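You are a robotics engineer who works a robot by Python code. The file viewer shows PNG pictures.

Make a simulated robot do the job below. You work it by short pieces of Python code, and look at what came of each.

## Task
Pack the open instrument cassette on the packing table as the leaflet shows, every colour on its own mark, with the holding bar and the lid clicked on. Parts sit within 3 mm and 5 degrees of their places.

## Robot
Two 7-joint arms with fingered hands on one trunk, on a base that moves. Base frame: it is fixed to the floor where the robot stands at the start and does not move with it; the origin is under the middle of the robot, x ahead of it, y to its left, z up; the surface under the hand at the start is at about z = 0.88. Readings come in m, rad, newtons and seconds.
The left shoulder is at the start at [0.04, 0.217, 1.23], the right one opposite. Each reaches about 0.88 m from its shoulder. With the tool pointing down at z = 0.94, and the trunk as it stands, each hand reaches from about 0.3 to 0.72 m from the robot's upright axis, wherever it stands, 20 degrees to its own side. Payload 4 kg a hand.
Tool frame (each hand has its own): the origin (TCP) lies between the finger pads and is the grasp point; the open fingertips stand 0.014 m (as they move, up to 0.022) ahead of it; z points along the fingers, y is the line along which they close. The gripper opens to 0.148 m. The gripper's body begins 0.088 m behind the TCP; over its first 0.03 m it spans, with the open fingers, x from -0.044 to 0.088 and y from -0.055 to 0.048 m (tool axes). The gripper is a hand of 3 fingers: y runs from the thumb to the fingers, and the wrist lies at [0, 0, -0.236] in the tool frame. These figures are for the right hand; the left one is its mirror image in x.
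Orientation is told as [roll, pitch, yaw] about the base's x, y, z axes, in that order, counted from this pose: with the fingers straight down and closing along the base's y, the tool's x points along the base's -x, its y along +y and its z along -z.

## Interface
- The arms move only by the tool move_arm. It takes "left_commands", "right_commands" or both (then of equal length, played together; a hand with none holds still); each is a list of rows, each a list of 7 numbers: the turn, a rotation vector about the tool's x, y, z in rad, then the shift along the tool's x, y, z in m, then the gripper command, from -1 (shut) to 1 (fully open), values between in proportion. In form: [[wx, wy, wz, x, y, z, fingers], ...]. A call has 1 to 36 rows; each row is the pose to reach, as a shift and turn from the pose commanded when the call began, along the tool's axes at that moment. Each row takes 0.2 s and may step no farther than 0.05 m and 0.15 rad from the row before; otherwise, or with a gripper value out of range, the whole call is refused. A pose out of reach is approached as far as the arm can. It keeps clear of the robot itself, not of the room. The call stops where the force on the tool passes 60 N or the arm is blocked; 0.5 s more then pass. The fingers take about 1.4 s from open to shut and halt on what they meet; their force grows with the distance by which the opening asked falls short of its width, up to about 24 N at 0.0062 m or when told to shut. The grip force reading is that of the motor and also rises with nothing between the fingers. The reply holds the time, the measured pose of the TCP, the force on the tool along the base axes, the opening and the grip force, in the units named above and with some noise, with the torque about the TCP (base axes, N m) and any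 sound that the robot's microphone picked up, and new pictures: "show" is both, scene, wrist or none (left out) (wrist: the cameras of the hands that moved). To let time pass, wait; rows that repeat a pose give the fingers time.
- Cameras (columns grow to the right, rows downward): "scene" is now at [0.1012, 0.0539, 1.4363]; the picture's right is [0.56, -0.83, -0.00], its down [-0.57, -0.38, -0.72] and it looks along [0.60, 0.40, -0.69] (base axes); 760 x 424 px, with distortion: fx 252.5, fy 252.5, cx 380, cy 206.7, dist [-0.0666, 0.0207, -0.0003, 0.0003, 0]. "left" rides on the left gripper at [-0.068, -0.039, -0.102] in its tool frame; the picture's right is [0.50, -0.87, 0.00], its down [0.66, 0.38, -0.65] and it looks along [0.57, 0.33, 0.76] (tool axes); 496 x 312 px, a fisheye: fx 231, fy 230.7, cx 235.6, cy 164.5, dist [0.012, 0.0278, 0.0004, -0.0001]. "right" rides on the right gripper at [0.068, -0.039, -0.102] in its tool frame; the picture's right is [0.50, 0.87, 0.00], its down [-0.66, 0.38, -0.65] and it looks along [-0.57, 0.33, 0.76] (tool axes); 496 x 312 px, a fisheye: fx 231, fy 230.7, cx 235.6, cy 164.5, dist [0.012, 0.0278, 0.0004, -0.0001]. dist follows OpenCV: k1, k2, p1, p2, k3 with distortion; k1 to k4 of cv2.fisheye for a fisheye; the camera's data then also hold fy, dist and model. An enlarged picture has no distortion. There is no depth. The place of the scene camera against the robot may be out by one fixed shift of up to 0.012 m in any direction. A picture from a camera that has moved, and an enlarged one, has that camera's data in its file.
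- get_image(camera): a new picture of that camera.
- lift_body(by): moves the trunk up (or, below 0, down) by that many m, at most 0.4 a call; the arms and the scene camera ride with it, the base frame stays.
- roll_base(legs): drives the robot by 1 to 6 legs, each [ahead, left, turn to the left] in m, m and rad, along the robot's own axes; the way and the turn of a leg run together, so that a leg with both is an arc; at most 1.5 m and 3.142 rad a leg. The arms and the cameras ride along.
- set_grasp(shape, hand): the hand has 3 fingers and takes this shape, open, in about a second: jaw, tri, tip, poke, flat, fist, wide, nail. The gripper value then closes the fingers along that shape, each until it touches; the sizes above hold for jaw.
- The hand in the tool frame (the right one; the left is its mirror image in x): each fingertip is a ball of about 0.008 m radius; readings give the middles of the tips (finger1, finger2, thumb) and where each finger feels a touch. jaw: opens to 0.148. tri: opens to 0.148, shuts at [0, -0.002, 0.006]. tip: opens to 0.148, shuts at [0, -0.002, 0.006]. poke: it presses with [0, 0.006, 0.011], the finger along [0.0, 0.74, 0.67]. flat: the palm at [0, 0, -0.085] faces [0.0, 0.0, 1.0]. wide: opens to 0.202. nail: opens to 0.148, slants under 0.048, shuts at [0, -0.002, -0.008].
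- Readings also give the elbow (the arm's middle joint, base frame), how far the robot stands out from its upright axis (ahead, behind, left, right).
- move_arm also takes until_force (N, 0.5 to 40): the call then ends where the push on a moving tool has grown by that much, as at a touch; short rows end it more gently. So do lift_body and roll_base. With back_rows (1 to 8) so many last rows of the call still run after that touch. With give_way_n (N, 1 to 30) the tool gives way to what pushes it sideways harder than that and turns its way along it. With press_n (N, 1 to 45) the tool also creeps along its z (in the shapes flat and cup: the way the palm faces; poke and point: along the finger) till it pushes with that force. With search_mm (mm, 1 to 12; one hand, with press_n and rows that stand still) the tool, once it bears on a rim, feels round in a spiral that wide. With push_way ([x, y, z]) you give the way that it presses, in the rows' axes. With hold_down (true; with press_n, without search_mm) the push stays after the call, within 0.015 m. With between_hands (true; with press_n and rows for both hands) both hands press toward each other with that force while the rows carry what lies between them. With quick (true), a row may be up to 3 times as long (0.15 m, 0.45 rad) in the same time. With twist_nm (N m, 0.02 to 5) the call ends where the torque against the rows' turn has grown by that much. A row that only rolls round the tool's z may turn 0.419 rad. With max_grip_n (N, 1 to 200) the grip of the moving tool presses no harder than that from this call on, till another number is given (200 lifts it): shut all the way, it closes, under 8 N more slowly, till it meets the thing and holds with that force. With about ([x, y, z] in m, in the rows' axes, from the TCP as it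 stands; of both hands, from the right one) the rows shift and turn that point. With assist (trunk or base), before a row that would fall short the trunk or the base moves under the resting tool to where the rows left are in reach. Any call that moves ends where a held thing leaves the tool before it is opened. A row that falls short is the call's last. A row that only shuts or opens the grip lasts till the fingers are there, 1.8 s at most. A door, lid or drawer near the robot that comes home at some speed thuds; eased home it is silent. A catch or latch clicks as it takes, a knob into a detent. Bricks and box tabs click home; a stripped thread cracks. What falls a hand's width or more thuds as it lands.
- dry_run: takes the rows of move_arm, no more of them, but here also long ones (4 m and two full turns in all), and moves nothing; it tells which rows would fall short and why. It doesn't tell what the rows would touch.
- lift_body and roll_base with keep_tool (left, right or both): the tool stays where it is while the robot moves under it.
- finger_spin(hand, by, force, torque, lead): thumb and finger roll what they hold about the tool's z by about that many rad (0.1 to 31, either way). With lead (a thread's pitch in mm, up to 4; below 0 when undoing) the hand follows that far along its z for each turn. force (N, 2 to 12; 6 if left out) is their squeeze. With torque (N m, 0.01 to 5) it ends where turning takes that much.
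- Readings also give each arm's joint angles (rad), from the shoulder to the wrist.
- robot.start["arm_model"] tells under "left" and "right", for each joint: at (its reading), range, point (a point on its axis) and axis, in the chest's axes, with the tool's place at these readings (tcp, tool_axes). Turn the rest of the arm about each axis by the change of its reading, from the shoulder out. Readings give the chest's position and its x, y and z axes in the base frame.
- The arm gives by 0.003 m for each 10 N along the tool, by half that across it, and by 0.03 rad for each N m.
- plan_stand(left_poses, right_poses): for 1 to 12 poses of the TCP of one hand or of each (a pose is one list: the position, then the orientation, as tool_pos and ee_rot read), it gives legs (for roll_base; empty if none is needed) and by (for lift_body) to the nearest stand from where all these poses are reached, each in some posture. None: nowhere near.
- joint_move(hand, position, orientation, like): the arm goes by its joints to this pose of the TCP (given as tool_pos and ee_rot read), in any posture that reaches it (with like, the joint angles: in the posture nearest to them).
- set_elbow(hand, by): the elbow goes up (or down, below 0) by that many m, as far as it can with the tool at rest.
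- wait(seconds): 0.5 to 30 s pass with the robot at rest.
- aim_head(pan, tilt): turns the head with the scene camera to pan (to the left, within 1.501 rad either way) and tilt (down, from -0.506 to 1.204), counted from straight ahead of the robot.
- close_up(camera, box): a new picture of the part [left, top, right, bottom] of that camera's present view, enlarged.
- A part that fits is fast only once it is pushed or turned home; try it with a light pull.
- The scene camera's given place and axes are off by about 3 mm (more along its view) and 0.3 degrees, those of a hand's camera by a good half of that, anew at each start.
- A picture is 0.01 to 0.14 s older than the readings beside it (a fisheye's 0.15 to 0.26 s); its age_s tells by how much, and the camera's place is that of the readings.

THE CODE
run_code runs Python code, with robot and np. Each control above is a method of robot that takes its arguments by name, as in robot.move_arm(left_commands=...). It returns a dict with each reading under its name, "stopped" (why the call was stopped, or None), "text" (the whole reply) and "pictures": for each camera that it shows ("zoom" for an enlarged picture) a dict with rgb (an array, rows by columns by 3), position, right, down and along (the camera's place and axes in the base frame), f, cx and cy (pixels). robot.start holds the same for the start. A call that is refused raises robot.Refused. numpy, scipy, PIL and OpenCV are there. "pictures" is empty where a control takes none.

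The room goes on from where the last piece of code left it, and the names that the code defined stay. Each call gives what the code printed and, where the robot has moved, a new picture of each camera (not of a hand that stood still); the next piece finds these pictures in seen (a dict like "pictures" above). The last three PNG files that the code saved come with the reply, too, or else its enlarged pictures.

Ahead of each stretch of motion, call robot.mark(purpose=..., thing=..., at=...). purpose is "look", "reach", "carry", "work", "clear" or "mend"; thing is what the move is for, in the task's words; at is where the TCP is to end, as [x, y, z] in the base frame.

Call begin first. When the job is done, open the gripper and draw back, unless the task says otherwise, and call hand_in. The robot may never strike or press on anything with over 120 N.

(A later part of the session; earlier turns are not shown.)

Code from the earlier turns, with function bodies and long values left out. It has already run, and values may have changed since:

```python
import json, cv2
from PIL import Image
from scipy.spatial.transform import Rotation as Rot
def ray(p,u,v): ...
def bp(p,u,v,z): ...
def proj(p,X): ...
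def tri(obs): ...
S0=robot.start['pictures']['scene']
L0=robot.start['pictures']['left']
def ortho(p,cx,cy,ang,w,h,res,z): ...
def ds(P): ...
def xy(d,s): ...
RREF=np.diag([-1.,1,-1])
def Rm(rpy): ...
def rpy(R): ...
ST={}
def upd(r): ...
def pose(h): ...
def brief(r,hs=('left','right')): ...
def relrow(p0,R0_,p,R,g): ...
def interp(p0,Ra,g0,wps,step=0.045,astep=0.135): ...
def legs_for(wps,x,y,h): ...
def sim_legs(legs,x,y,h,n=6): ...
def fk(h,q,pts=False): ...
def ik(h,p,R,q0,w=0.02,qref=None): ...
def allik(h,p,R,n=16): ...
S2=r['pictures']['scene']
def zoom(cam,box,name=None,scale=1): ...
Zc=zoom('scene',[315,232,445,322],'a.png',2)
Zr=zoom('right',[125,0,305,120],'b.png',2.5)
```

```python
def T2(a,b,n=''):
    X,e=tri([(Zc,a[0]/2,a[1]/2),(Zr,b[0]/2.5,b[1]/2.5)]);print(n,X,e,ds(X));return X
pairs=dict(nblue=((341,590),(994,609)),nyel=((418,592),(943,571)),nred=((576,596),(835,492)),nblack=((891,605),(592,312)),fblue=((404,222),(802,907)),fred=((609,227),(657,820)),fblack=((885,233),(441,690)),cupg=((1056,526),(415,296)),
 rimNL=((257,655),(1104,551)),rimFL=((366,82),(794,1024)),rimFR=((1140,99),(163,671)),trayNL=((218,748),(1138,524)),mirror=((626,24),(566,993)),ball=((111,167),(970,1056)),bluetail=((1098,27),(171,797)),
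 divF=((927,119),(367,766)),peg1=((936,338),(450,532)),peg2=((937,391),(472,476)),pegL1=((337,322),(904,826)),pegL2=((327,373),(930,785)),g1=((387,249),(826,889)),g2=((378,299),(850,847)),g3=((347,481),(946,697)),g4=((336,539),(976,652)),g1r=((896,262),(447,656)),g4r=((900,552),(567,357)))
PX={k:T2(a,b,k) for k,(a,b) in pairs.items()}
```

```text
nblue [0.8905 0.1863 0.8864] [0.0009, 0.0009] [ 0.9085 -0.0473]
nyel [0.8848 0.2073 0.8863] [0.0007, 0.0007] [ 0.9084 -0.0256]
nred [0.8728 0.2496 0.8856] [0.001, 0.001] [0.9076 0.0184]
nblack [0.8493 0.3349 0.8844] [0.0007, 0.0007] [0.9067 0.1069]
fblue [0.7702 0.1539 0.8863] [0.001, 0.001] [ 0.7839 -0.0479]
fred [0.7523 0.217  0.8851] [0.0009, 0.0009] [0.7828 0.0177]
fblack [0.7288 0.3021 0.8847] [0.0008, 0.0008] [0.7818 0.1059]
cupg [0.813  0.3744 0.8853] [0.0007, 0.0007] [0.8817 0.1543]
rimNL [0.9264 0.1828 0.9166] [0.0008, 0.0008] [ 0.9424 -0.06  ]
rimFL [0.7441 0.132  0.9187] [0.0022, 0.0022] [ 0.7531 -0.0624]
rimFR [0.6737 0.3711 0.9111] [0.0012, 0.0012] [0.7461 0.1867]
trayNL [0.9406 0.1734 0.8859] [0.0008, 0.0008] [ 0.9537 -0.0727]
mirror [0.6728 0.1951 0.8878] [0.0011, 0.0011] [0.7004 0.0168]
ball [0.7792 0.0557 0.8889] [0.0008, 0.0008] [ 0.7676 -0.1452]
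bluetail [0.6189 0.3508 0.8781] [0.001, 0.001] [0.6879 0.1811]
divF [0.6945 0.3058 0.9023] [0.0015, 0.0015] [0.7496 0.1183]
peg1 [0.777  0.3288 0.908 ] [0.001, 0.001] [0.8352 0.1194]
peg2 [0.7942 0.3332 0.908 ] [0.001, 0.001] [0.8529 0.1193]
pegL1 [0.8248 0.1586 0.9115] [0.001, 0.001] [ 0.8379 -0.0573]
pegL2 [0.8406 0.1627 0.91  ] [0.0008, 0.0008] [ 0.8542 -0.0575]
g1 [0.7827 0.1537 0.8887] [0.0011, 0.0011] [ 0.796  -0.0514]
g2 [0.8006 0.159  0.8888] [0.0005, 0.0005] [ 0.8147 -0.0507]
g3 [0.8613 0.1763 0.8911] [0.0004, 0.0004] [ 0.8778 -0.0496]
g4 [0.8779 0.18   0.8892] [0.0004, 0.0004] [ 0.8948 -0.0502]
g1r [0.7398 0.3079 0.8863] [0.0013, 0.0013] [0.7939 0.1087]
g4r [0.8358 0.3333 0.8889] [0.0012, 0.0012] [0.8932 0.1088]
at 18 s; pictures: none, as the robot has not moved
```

```python
AW=np.radians(15.4); OW=np.r_[xy(0.8455,0.0625),0]
EU=np.array([-np.sin(AW),np.cos(AW),0]);EV=np.array([-np.cos(AW),-np.sin(AW),0]);EZ=np.array([0,0,1.])
RW=np.stack([EU,EV,EZ],1)
def W(P): return (np.array(P,float)-OW)@RW
def B(w): return OW+np.array(w,float)@RW.T
from PIL import ImageDraw
def orthoW(p,u0,u1,v0,v1,z,res,grid=0.01,lab=2,alpha=0.25):
    us=u0+(np.arange(int(round((u1-u0)/res)))+0.5)*res; vs=v1-(np.arange(int(round((v1-v0)/res)))+0.5)*res
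    U,V=np.meshgrid(us,vs);P=B(np.stack([U,V,np.full_like(U,z)],-1).reshape(-1,3))
    uv=proj(p,P).astype(np.float32)
    dd=(P-np.array(p['position'])); dd=dd@np.array(p['along'])/np.linalg.norm(dd,axis=1)
    uv[dd<0.05]=-10
    uv=uv.reshape(U.shape+(2,))
    im=cv2.remap(np.ascontiguousarray(p['rgb']),uv[...,0],uv[...,1],cv2.INTER_CUBIC)
    if grid:
        ov=im.copy()
        for k in range(int(np.ceil(u0/grid)),int(np.floor(u1/grid))+1):
            x=int(round((k*grid-u0)/res-0.5));cv2.line(ov,(x,0),(x,im.shape[0]),(0,0,255),1)
        for k in range(int(np.ceil(v0/grid)),int(np.floor(v1/grid))+1):
            y=int(round((v1-k*grid)/res-0.5));cv2.line(ov,(0,y),(im.shape[1],y),(0,0,255),1)
        im=cv2.addWeighted(ov,alpha,im,1-alpha,0)
        for k in range(int(np.ceil(u0/grid)),int(np.floor(u1/grid))+1):
            if k%lab==0: cv2.putText(im,'%d'%round(k*grid*1000),(int((k*grid-u0)/res)+2,12),0,0.42,(255,0,0),1,cv2.LINE_AA)
        for k in range(int(np.ceil(v0/grid)),int(np.floor(v1/grid))+1):
            if k%lab==0: cv2.putText(im,'%d'%round(k*grid*1000),(2,int((v1-k*grid)/res)-2),0,0.42,(255,0,0),1,cv2.LINE_AA)
    return im
def save(im,n): Image.fromarray(np.ascontiguousarray(im)).save(n)
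Zall=zoom('scene',[255,170,690,330])
save(orthoW(Zall,-0.35,0.95,-0.17,0.45,0.885,0.0008,0.05,2),'a.png')
save(np.vstack([orthoW(S0,0.25,0.95,0.1,0.45,0.89,0.0006,0.05,1),orthoW(L0,0.25,0.95,0.1,0.45,0.89,0.0006,0.05,1)]),'b.png')
save(orthoW(Zc,-0.14,0.14,-0.11,0.11,0.885,0.0002,0.01,2),'c.png')
print(W(np.r_[ST['robot x, y, heading'][:2],0]))
```

```text
[ 0.02   -0.4875  0.    ]
at 18 s; pictures: a.png, b.png, c.png
```

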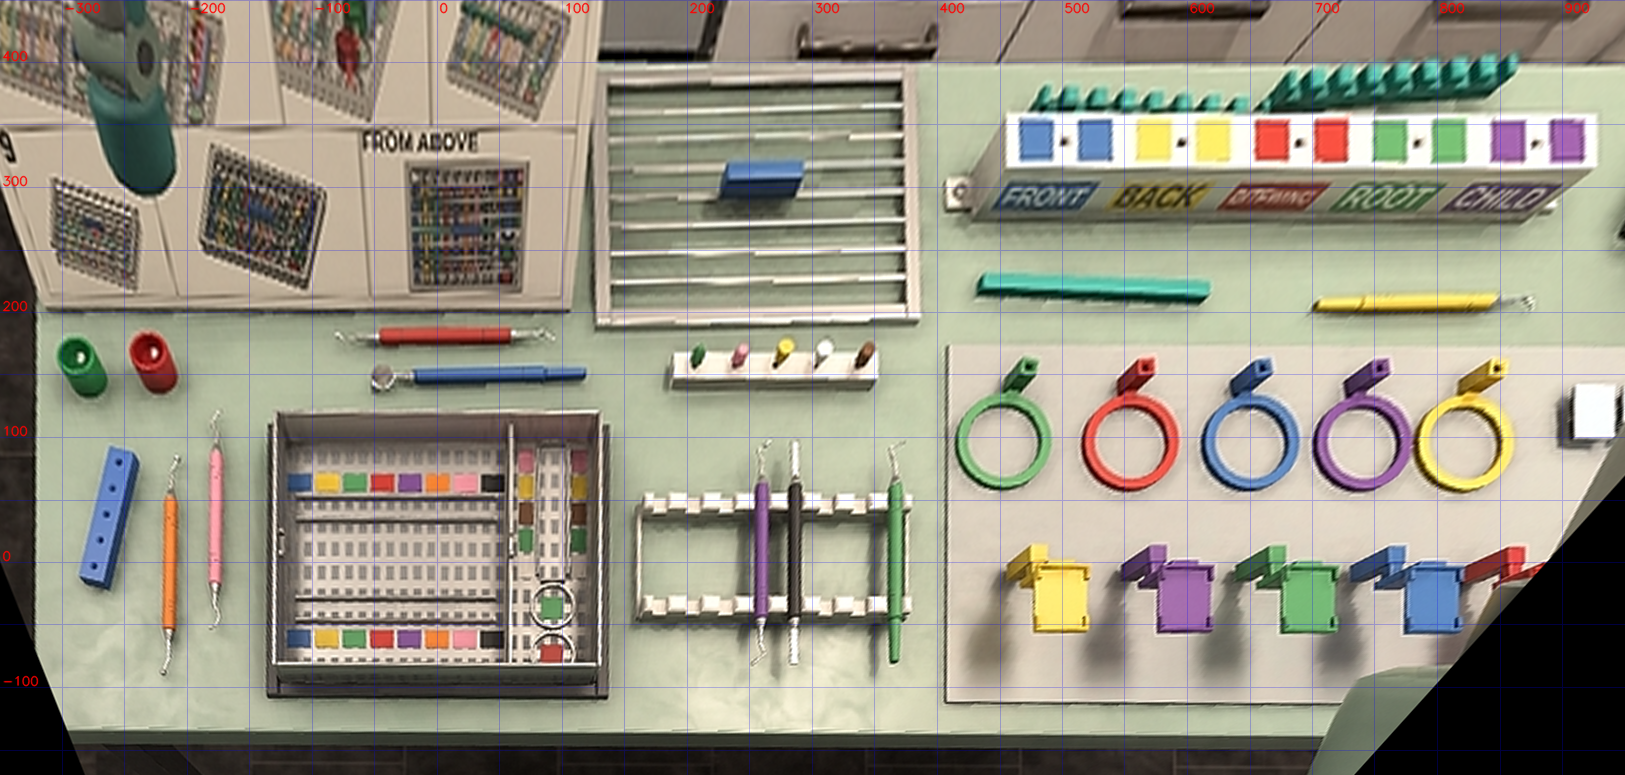

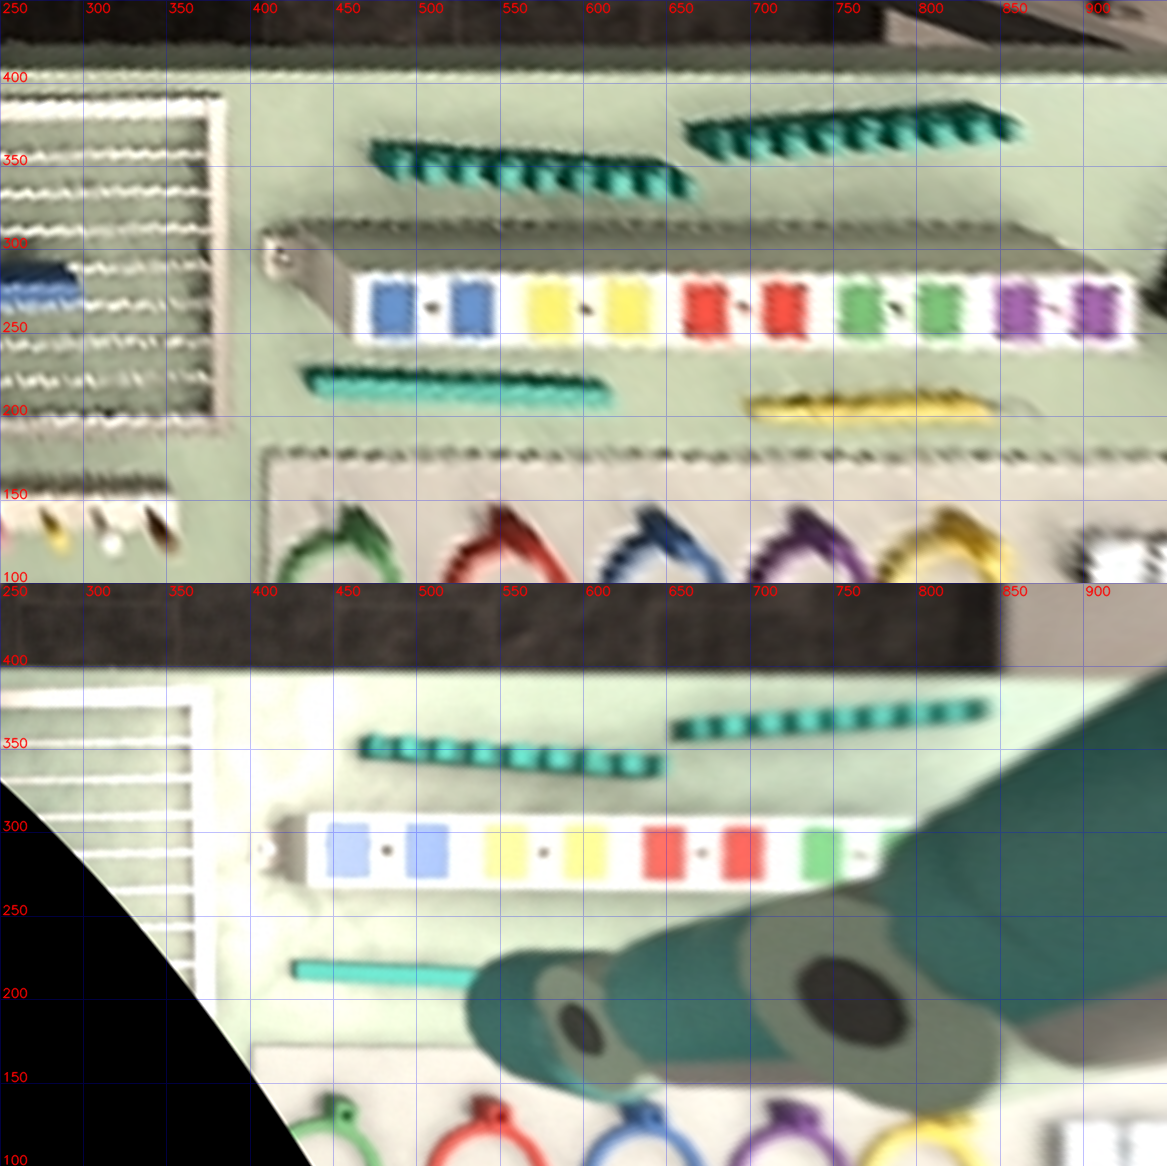

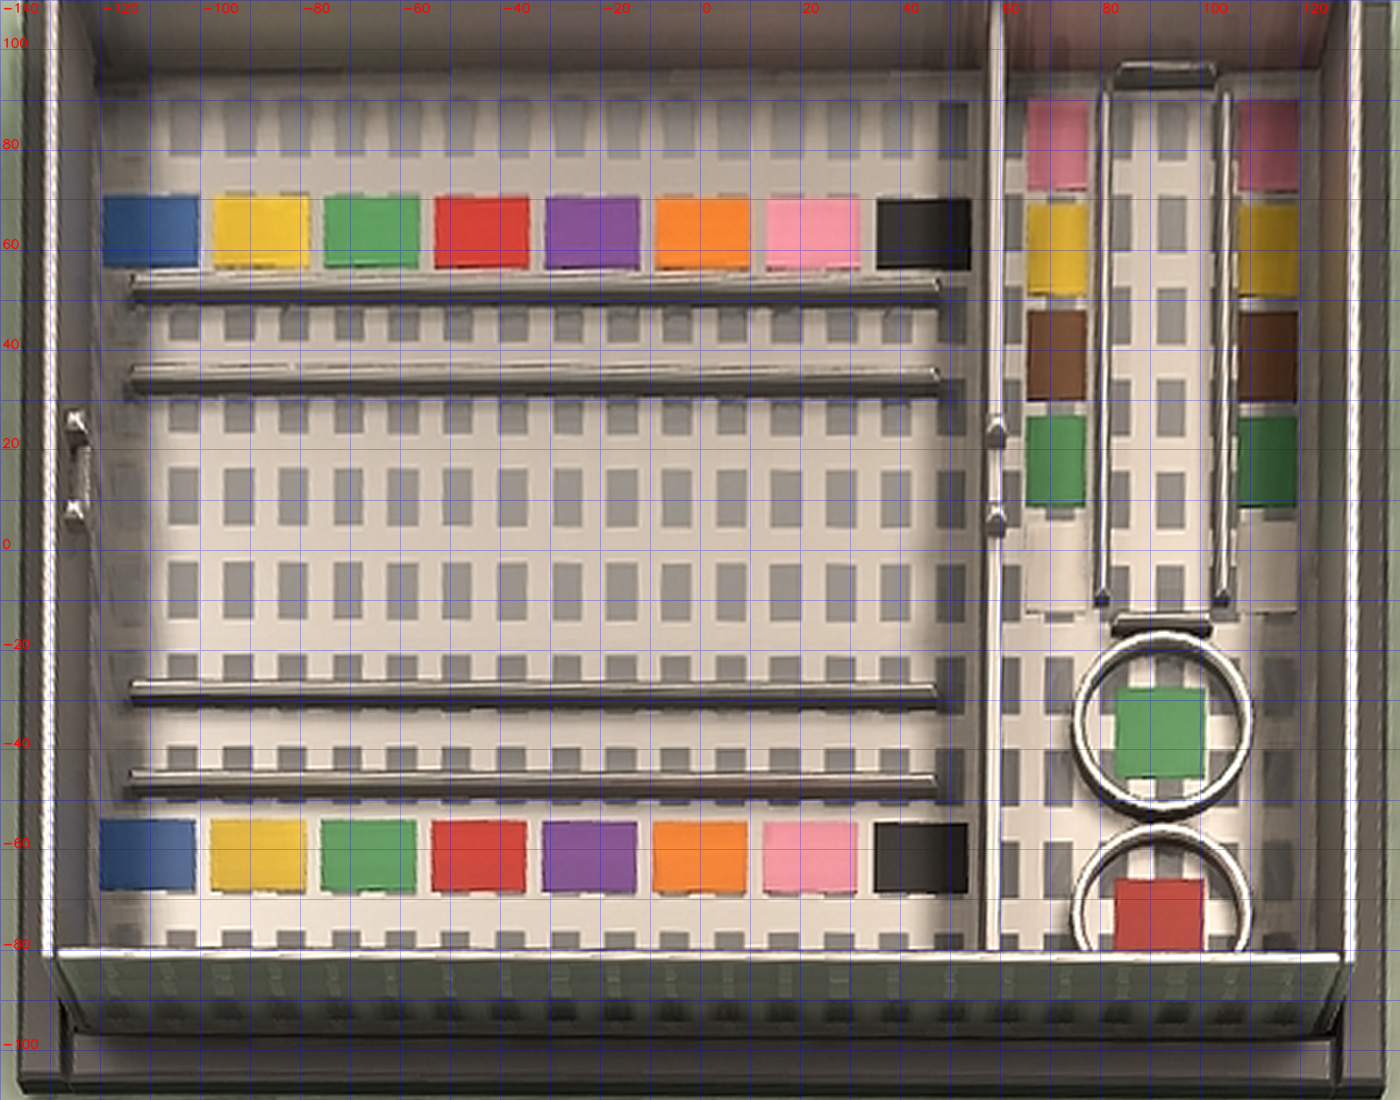

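```python
Zf=zoom('scene',[295,110,425,205],'a.png',2)
Zl=zoom('scene',[0,130,120,220],'b.png',2)
Zrail=zoom('scene',[545,180,605,204],'c.png',2)
p0,R0_=pose('right')
for t in ST['right_fingertips']:
    X=p0+R0_@np.array(t);uv=proj(Zf,X)[0];dist=(X-Zf['position'])@Zf['along'];print(uv*2,Zf['f']*2/dist/1000,'px/mm')
p0,R0_=pose('left')
for t in ST['left_fingertips']:
    X=p0+R0_@np.array(t);uv=proj(Zl,X)[0];dist=(X-Zl['position'])@Zl['along'];print(uv*2,Zl['f']*2/dist/1000,'px/mm')
```

```text
[382.9532 782.2397] 6.3120850952534315 px/mm
[509.1907 322.8069] 4.861784308691502 px/mm
[1132.1164  521.4308] 5.500961728108798 px/mm
[653.9241 453.4495] 5.562788520217513 px/mm
[-396.8404 1094.7243] 7.493229154308386 px/mm
[991.0712 722.7263] 6.382881186713686 px/mm
at 18 s; pictures: a.png, b.png, c.png
```

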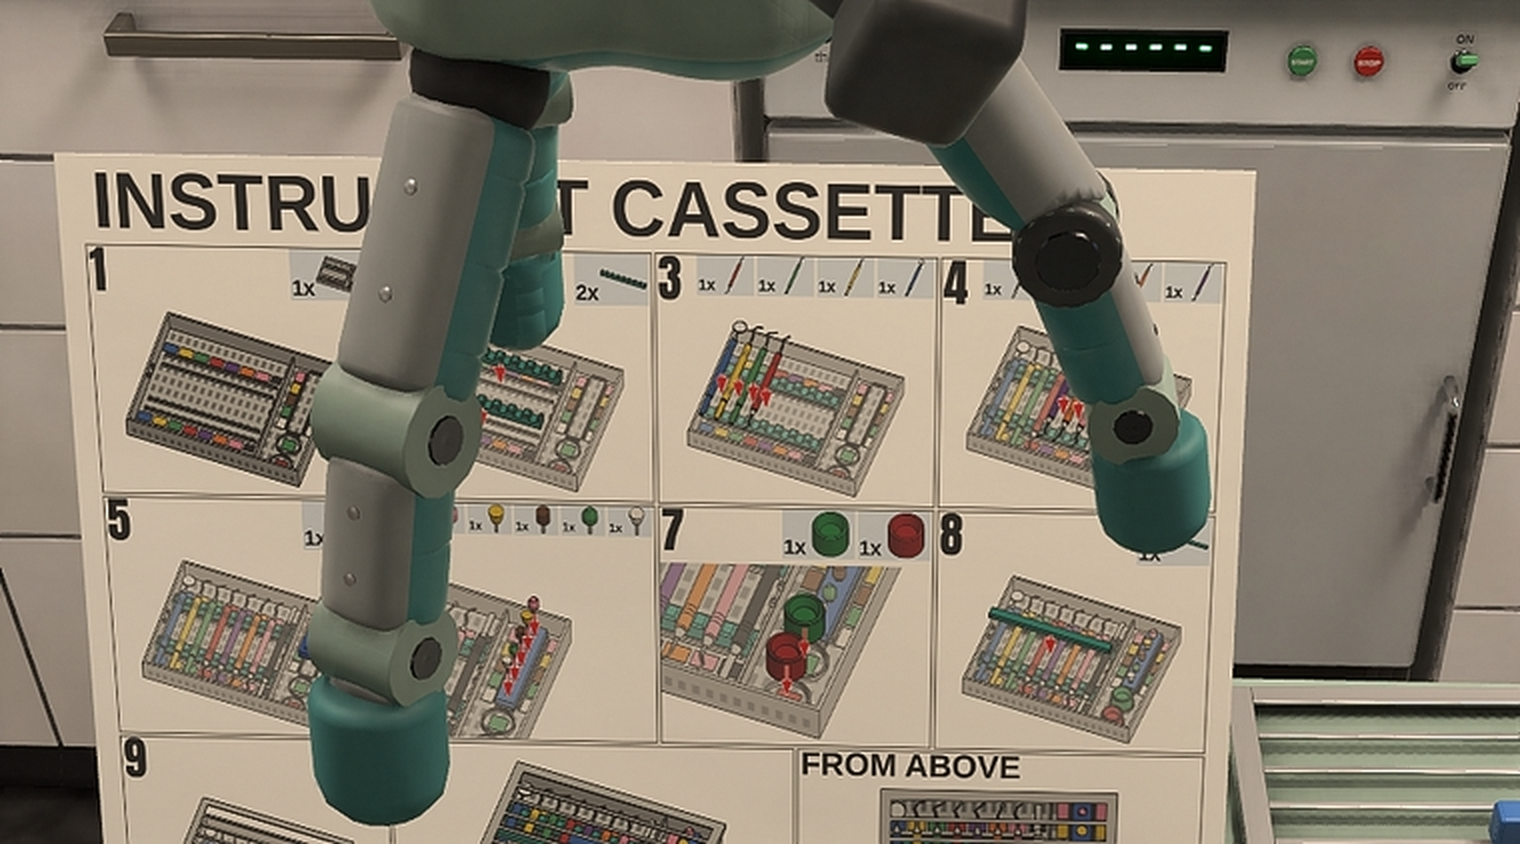

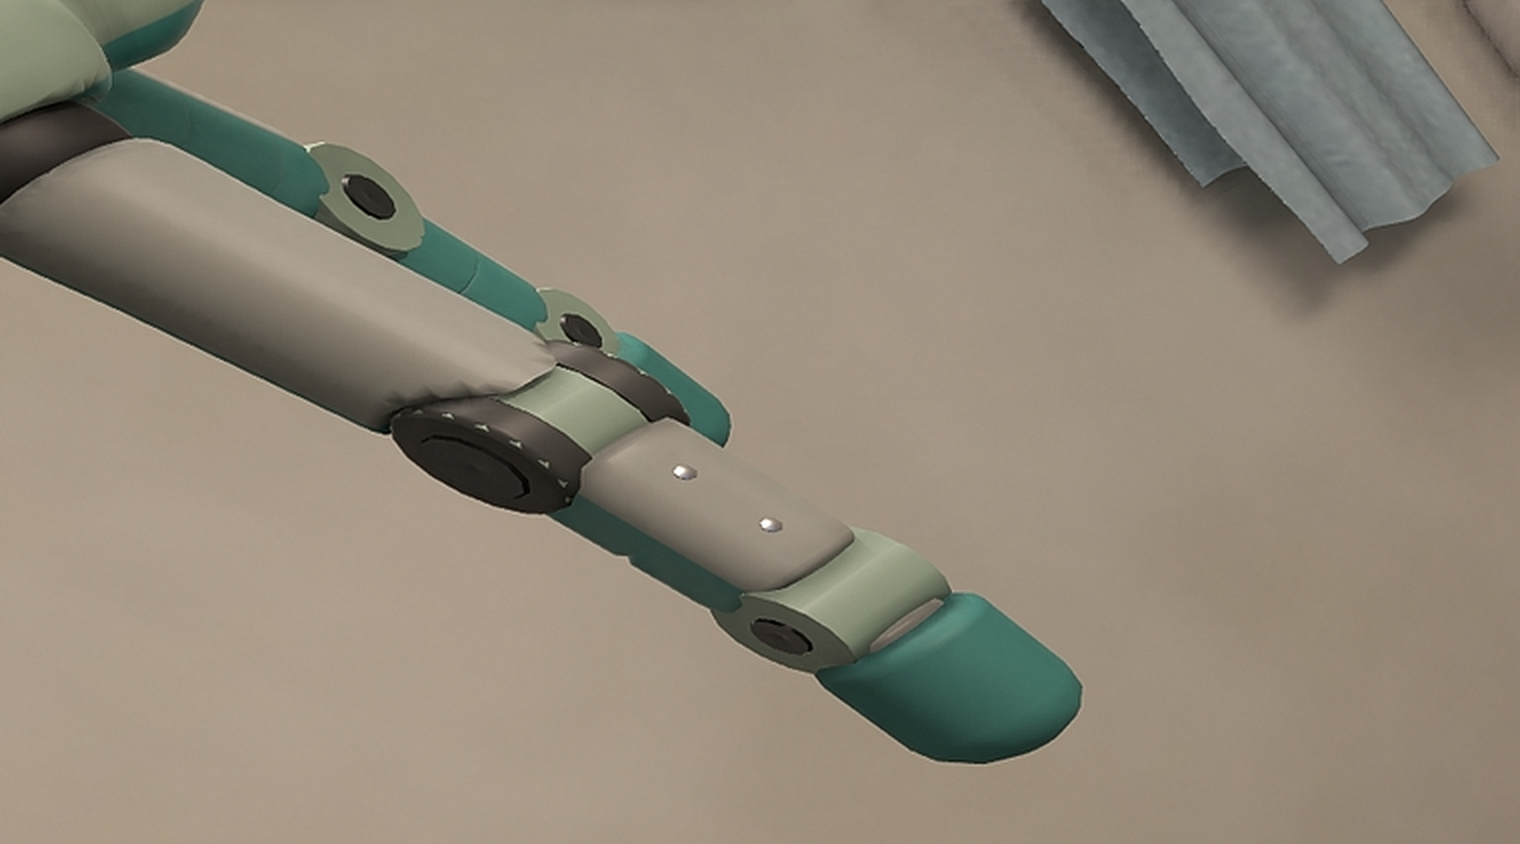

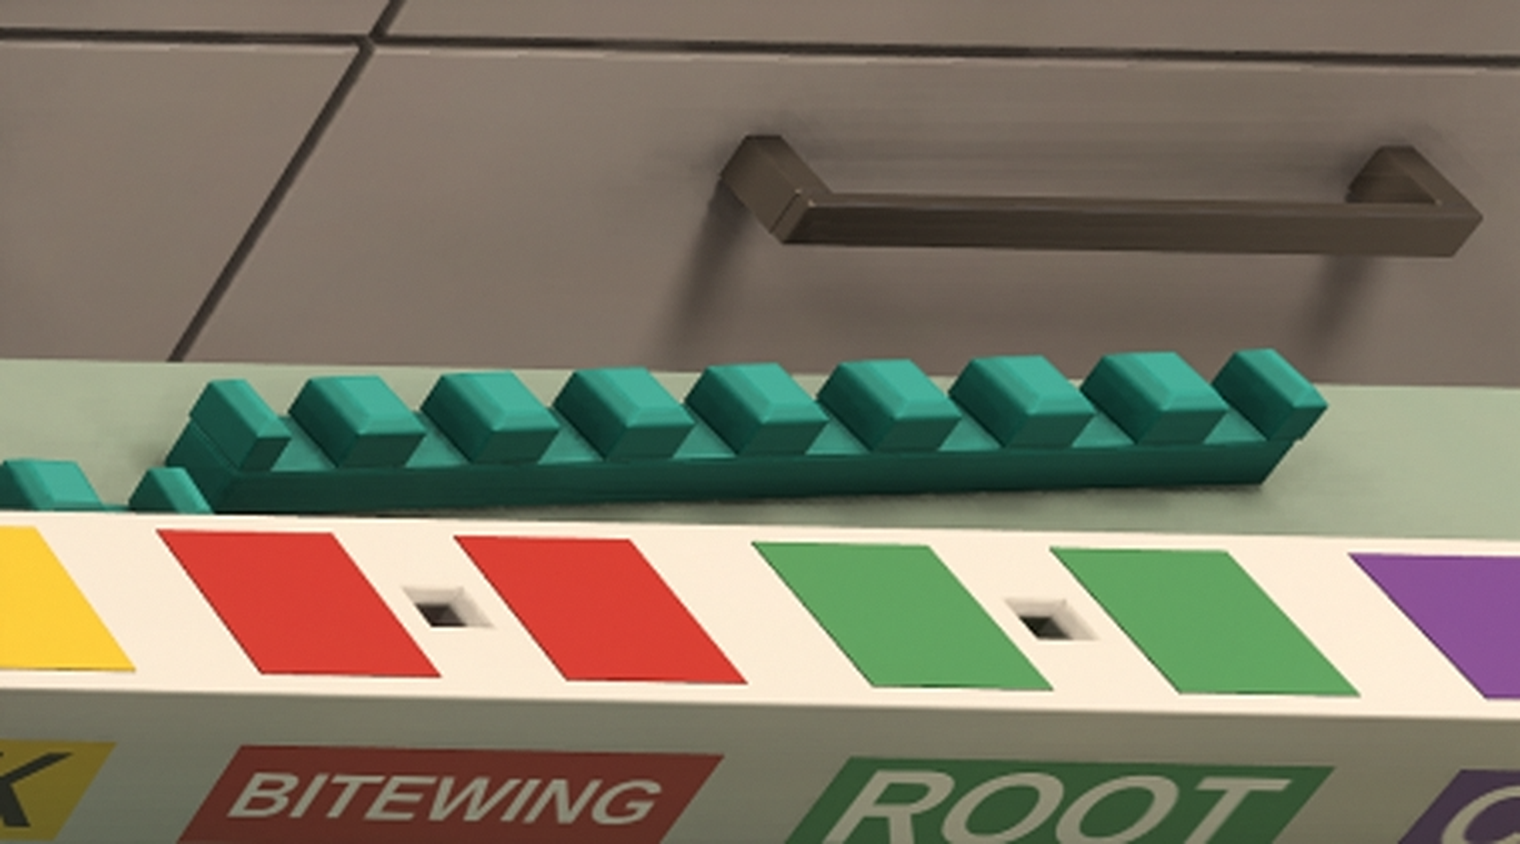

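```python
def hgt(p,P0,u,v):
    o,d=ray(p,u,v); t=((P0-o)[:2]@d[:2])/(d[:2]@d[:2]); return (o+t*d)
P0=bp(Zrail,1261/2,483/2,0.88);print(W(P0))
for q in [(1295,440),(1325,405),(1307,391)]: print(W(hgt(Zrail,P0,q[0]/2,q[1]/2)))
for q in [(236,470),(1295,440),(272,470),(328,466),(405,465),(462,461),(1200,446),(1268,442),(1124,446),(168,461)]: print('basetop',W(bp(Zrail,q[0]/2,q[1]/2,0.89)))
# heading in W: 0 = facing the table (+v); positive = turned left
def chest_of(u,v,hd,zc):
    H=AW+np.pi+hd; Rz=Rot.from_euler('z',H).as_matrix(); return B([u,v,0])+Rz@np.array([0.004,0,zc]),Rz
def RT(yaw,tilt=None):
    # tool orientation; yaw (deg) 0: tool x = -v, tool y = -u
    R=Rot.from_euler('z',AW+np.pi+np.radians(yaw)).as_matrix()@RREF
    if tilt is not None: R=Rot.from_rotvec(RW@np.radians(tilt)).as_matrix()@R
    return R
def reach(h,stand,w,R,q0):
    c,Rz=chest_of(*stand); return ik(h,Rz.T@(B(w)-c),Rz.T@R,q0)
qn=np.array([1.379,0.49,-1.62,1.845,1.93,-1.79,0.355])
for stand in [(0.45,-0.44,np.radians(50),1.22),(0.42,-0.43,np.radians(60),1.20),(0.5,-0.43,np.radians(55),1.18)]:
    print(stand)
    for n,w,yaw in [('rail1',(0.555,0.346,0.89),90),('rail1',(0.555,0.346,0.89),-90),('rail2',(0.747,0.368,0.89),90),('rail2',(0.747,0.368,0.89),-90),('rail2up',(0.747,0.368,0.97),90),('casF',(-0.033,0.04,0.89),90),('casF',(-0.033,0.04,0.89),-90),('casN',(-0.033,-0.04,0.97),90),('yel',(0.78,0.205,0.89),90),('blue',(-0.11,0,0.9),0),('blue',(-0.11,0,0.9),180),('red',(0,0.178,0.89),90)]:
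        q,e1,e2,m=reach('right',stand,w,RT(yaw),qn);print('  ',n,yaw,q,'%.4f %.3f m %.2f'%(e1,e2,m))
```

```text
[0.8466 0.3765 0.88  ]
[0.8466 0.3766 0.8891]
[0.8467 0.3764 0.8966]
[0.8447 0.3787 0.8976]
basetop [0.669 0.363 0.89 ]
basetop [0.8454 0.3755 0.89  ]
basetop [0.6748 0.3632 0.89  ]
basetop [0.6844 0.3645 0.89  ]
basetop [0.697  0.3651 0.89  ]
basetop [0.7068 0.3664 0.89  ]
basetop [0.829  0.3735 0.89  ]
basetop [0.8407 0.3749 0.89  ]
basetop [0.8166 0.3732 0.89  ]
basetop [0.6591 0.365  0.89  ]
(0.45, -0.44, np.float64(0.8726646259971648), 1.22)
   rail1 90 [ 0.864   1.1874 -0.7345  0.9535  1.883  -1.9015 -1.9968] 0.0000 0.000 m 0.92
   rail1 -90 [ 0.9264  1.2086 -0.8643  0.9524  1.923  -1.8469  1.1284] 0.0000 0.000 m 0.92
   rail2 90 [ 1.0548  1.2159 -0.8106  0.2165  1.8021 -1.7465 -2.7794] 0.0015 0.009 m 0.18
   rail2 -90 [ 1.1056  1.2222 -1.0546  0.2048  1.9837 -1.7139  0.3463] 0.0015 0.009 m 0.17
   rail2up 90 [ 1.1169  1.2785 -0.4978  0.4018  1.6328 -2.0779 -2.5495] 0.0001 0.000 m 0.37
   casF 90 [ 1.383  -0.1676 -1.1785  0.1945  1.6365 -1.7084 -1.3986] 0.0086 0.050 m 0.16
   casF -90 [ 1.3937 -0.164  -1.3087  0.1945  1.7592 -1.69    1.7405] 0.0087 0.050 m 0.16
   casN 90 [ 1.4626 -0.0902 -1.3057  0.656   1.9664 -2.032  -0.8696] 0.0000 0.000 m 0.31
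   yel 90 [ 1.3266  1.9207 -1.7746  1.5202  2.0634 -1.3535 -2.3195] 0.0000 0.000 m 0.64
   blue 0 [ 1.4067 -0.2618 -1.3372  0.1915  1.7004 -1.5368  0.206 ] 0.0323 0.181 m 0.14
   blue 180 [ 1.3852 -0.2694 -1.0764  0.1919  1.4514 -1.5706 -2.9351] 0.0322 0.181 m 0.07
   red 90 [ 1.3943  0.0293 -1.2406  0.1915  1.659  -1.556  -1.6552] 0.0278 0.157 m 0.16
(0.42, -0.43, np.float64(1.0471975511965976), 1.2)
   rail1 90 [ 0.872   1.6294 -1.2258  1.149   2.1912 -1.5077 -2.1564] 0.0000 0.000 m 0.67
   rail1 -90 [ 0.7669  1.6315 -1.1329  1.1482  2.1987 -1.4973  0.9793] 0.0000 0.000 m 0.66
   rail2 90 [-0.0744  1.3849  0.5581  0.3448  1.6536 -1.8816 -2.7733] 0.0002 0.001 m 0.23
   rail2 -90 [-0.229   1.4717  0.0955  0.3284  2.191  -1.7246  0.3113] 0.0001 0.000 m 0.29
   rail2up 90 [ 1.7213  1.6522 -1.6119  0.4658  2.1062 -1.9639 -2.64  ] 0.0001 0.000 m 0.36
   casF 90 [ 1.3424  0.3563 -1.3357  1.0063  1.9369 -1.936  -0.8432] 0.0000 0.000 m 0.76
   casF -90 [ 1.3926  0.364  -1.4566  1.0049  1.9903 -1.851   2.2686] 0.0000 0.000 m 0.73
   casN 90 [ 1.5457  0.3394 -1.5125  1.2538  2.1824 -1.9741 -0.5335] 0.0000 0.000 m 0.68
   yel 90 [ 1.6787  2.2686 -1.8012  1.4876  2.0283 -1.7038 -2.3433] 0.0000 0.000 m 0.30
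   blue 0 [ 1.4087 -0.092  -0.9764  0.2278  1.5374 -1.8698  0.3513] 0.0008 0.005 m 0.19
   blue 180 [ 1.4067 -0.0867 -0.9874  0.2402  1.5499 -1.8738 -2.782 ] 0.0008 0.005 m 0.21
   red 90 [ 1.3302  0.3155 -0.9391  0.4611  1.6101 -1.9531 -1.394 ] 0.0000 0.000 m 0.43
(0.5, -0.43, np.float64(0.9599310885968813), 1.18)
   rail1 90 [ 0.9458  1.3339 -0.9024  1.1266  2.0311 -1.9036 -1.8239] 0.0000 0.000 m 0.83
   rail1 -90 [ 1.0218  1.3454 -1.0163  1.1257  2.0486 -1.866   1.3025] 0.0000 0.000 m 0.81
   rail2 90 [ 0.1778  1.4755 -0.1778  0.7882  2.0718 -1.8215 -2.3725] 0.0000 0.000 m 0.63
   rail2 -90 [ 0.2116  1.4866 -0.2439  0.7874  2.0932 -1.801   0.7601] 0.0000 0.000 m 0.75
   rail2up 90 [ 0.4627  1.5271 -0.2315  0.8087  2.1045 -2.1183 -2.2151] 0.0000 0.000 m 0.74
   casF 90 [ 1.4503 -0.1282 -1.2098  0.1924  1.6976 -1.7256 -1.3441] 0.0159 0.092 m 0.16
   casF -90 [ 1.4621 -0.1248 -1.3545  0.1922  1.8337 -1.7049  1.7934] 0.0160 0.093 m 0.16
   casN 90 [ 1.5656 -0.2424 -1.0992  0.2007  1.7701 -2.0108 -1.0931] 0.0036 0.021 m 0.16
   yel 90 [ 1.3165  2.0538 -1.663   1.6982  2.0751 -1.4766 -2.128 ] 0.0000 0.000 m 0.51
   blue 0 [ 1.4777 -0.2148 -1.4453  0.1911  1.8305 -1.5255  0.2443] 0.0413 0.232 m 0.16
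   blue 180 [ 1.4494 -0.2227 -1.1035  0.1919  1.505  -1.5713 -2.8925] 0.0413 0.232 m 0.11
   red 90 [ 1.4626  0.0698 -1.3555  0.1909  1.7923 -1.5798 -1.5943] 0.0324 0.184 m 0.16
at 18 s; pictures: none, as the robot has not moved
```

```python
def grid_imgs(ims,cols,name,scale=1):
    h=max(i.shape[0] for i in ims);w=max(i.shape[1] for i in ims);rows=(len(ims)+cols-1)//cols
    G=np.zeros((h*rows,w*cols,3),np.uint8)
    for k,i in enumerate(ims): G[(k//cols)*h:(k//cols)*h+i.shape[0],(k%cols)*w:(k%cols)*w+i.shape[1]]=i
    im=Image.fromarray(G)
    if scale!=1: im=im.resize((int(im.width*scale),int(im.height*scale)),Image.LANCZOS)
    im.save(name)
a=zoom('scene',[462,246,528,310]);b=zoom('scene',[434,224,494,244]);c=zoom('scene',[350,220,422,242]);d=zoom('scene',[270,240,330,308])
save(cv2.resize(a['rgb'],None,fx=2,fy=2,interpolation=cv2.INTER_CUBIC),'a.png')
grid_imgs([b['rgb'],c['rgb']],1,'b.png',1.7)
e=zoom('scene',[322,255,352,275]);f=zoom('scene',[385,255,425,280])
grid_imgs([e['rgb'],f['rgb']],1,'c.png',1.5)
```

```text
at 18 s; pictures: a.png, b.png, c.png
```

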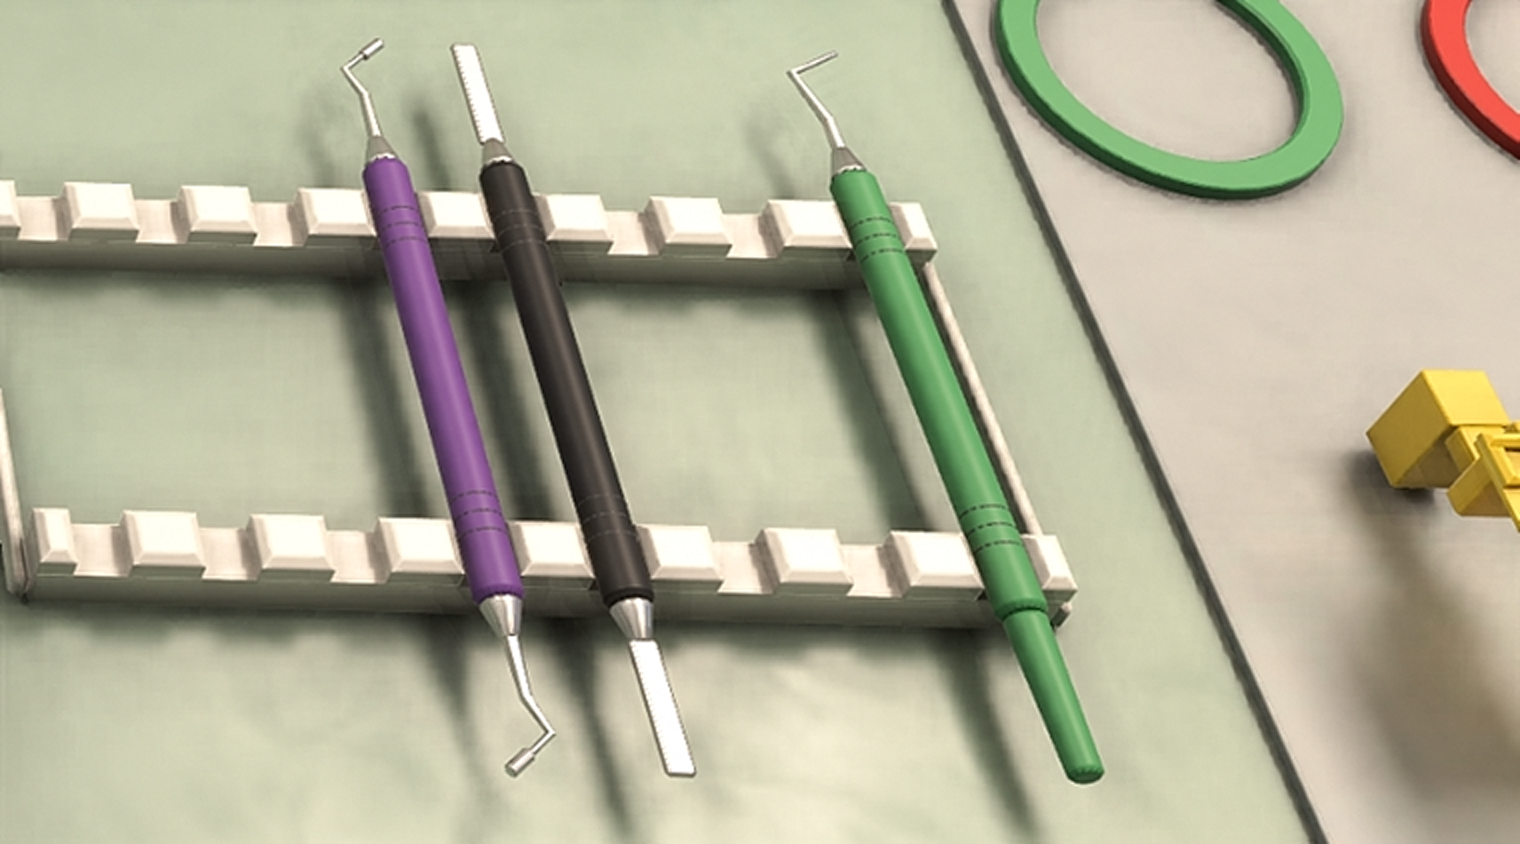

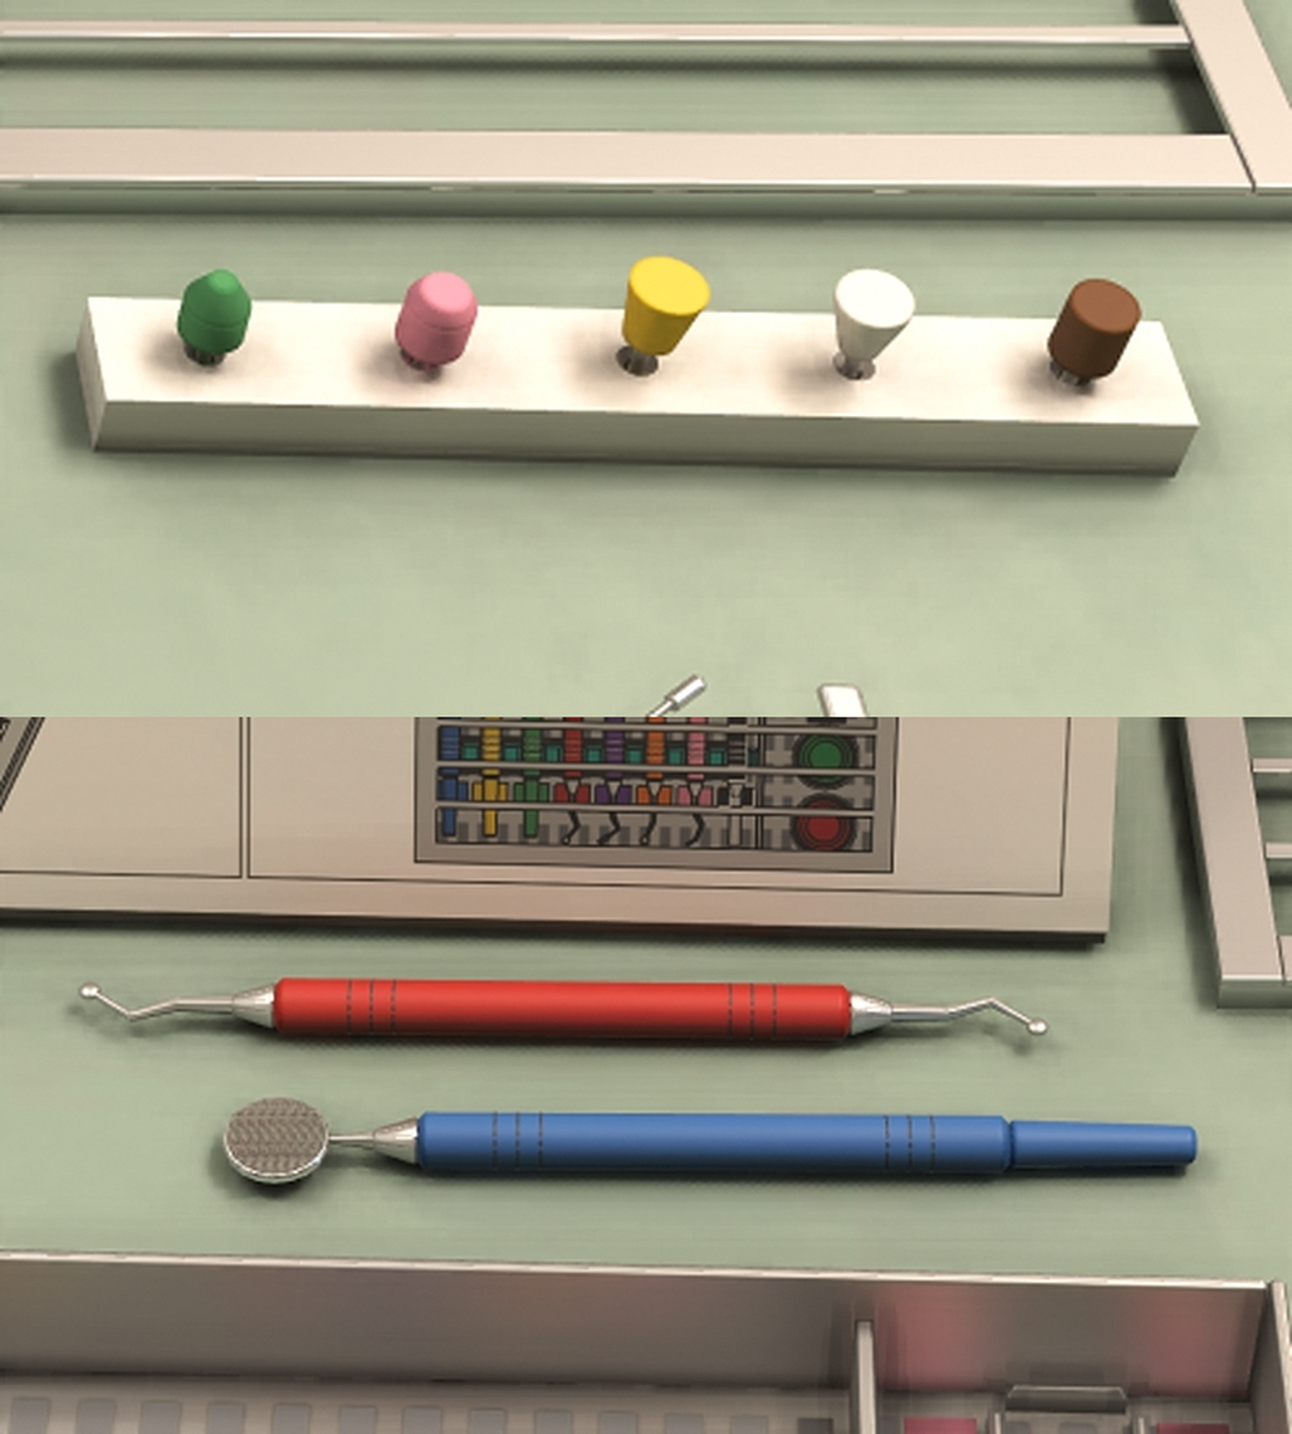

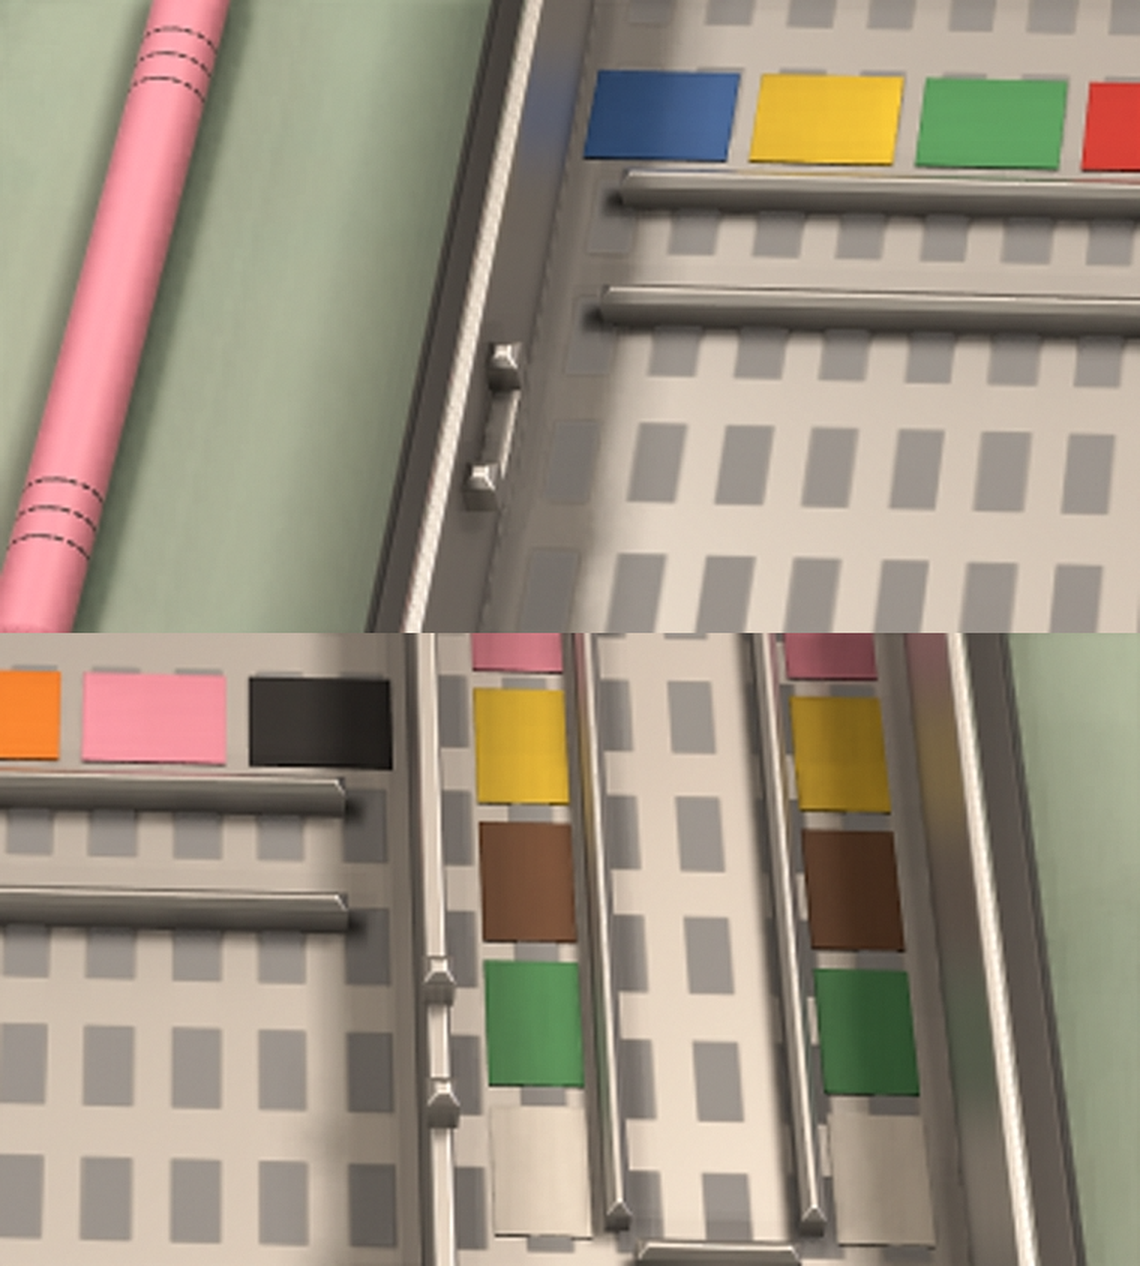

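```python
Lc=robot.get_image(camera='left')['pictures']['left']
im=cv2.resize(Lc['rgb'],None,fx=3,fy=3,interpolation=cv2.INTER_CUBIC)
im=np.clip((im/255.)**0.7*255,0,255).astype(np.uint8)
x,y,h=ST['robot x, y, heading'];Rz=Rot.from_euler('z',h).as_matrix()
for z,col in [(1.25,(255,0,0)),(1.15,(0,255,0)),(1.05,(0,0,255)),(0.95,(255,255,0))]:
    P=np.array([bp(S2,u/2,v/2,z) for u,v in [(465,847),(480,810),(555,745),(622,727),(905,727),(970,745),(1045,810),(1063,847)]])
    print(z,((P-[x,y,0])@Rz)[:4,:2].ravel())
    for q in proj(Lc,P): cv2.circle(im,(int(q[0]*3),int(q[1]*3)),4,col,-1)
for rr,col in [(0.2,(255,0,255)),(0.25,(0,255,255))]:
    P=np.array([[x+rr*np.cos(a),y+rr*np.sin(a),0.87] for a in np.linspace(0,6.28,60)])
    for q in proj(Lc,P): cv2.circle(im,(int(q[0]*3),int(q[1]*3)),2,col,-1)
save(im,'a.png')
```

```text
1.25 [0.1345 0.118  0.146  0.1167 0.1695 0.0929 0.1772 0.0652]
1.15 [0.1424 0.1632 0.1586 0.1614 0.1916 0.128  0.2023 0.0892]
1.05 [0.1503 0.2085 0.1711 0.2062 0.2137 0.1632 0.2274 0.1132]
0.95 [0.1582 0.2538 0.1837 0.2509 0.2357 0.1983 0.2526 0.1372]
at 18 s; pictures: a.png
```

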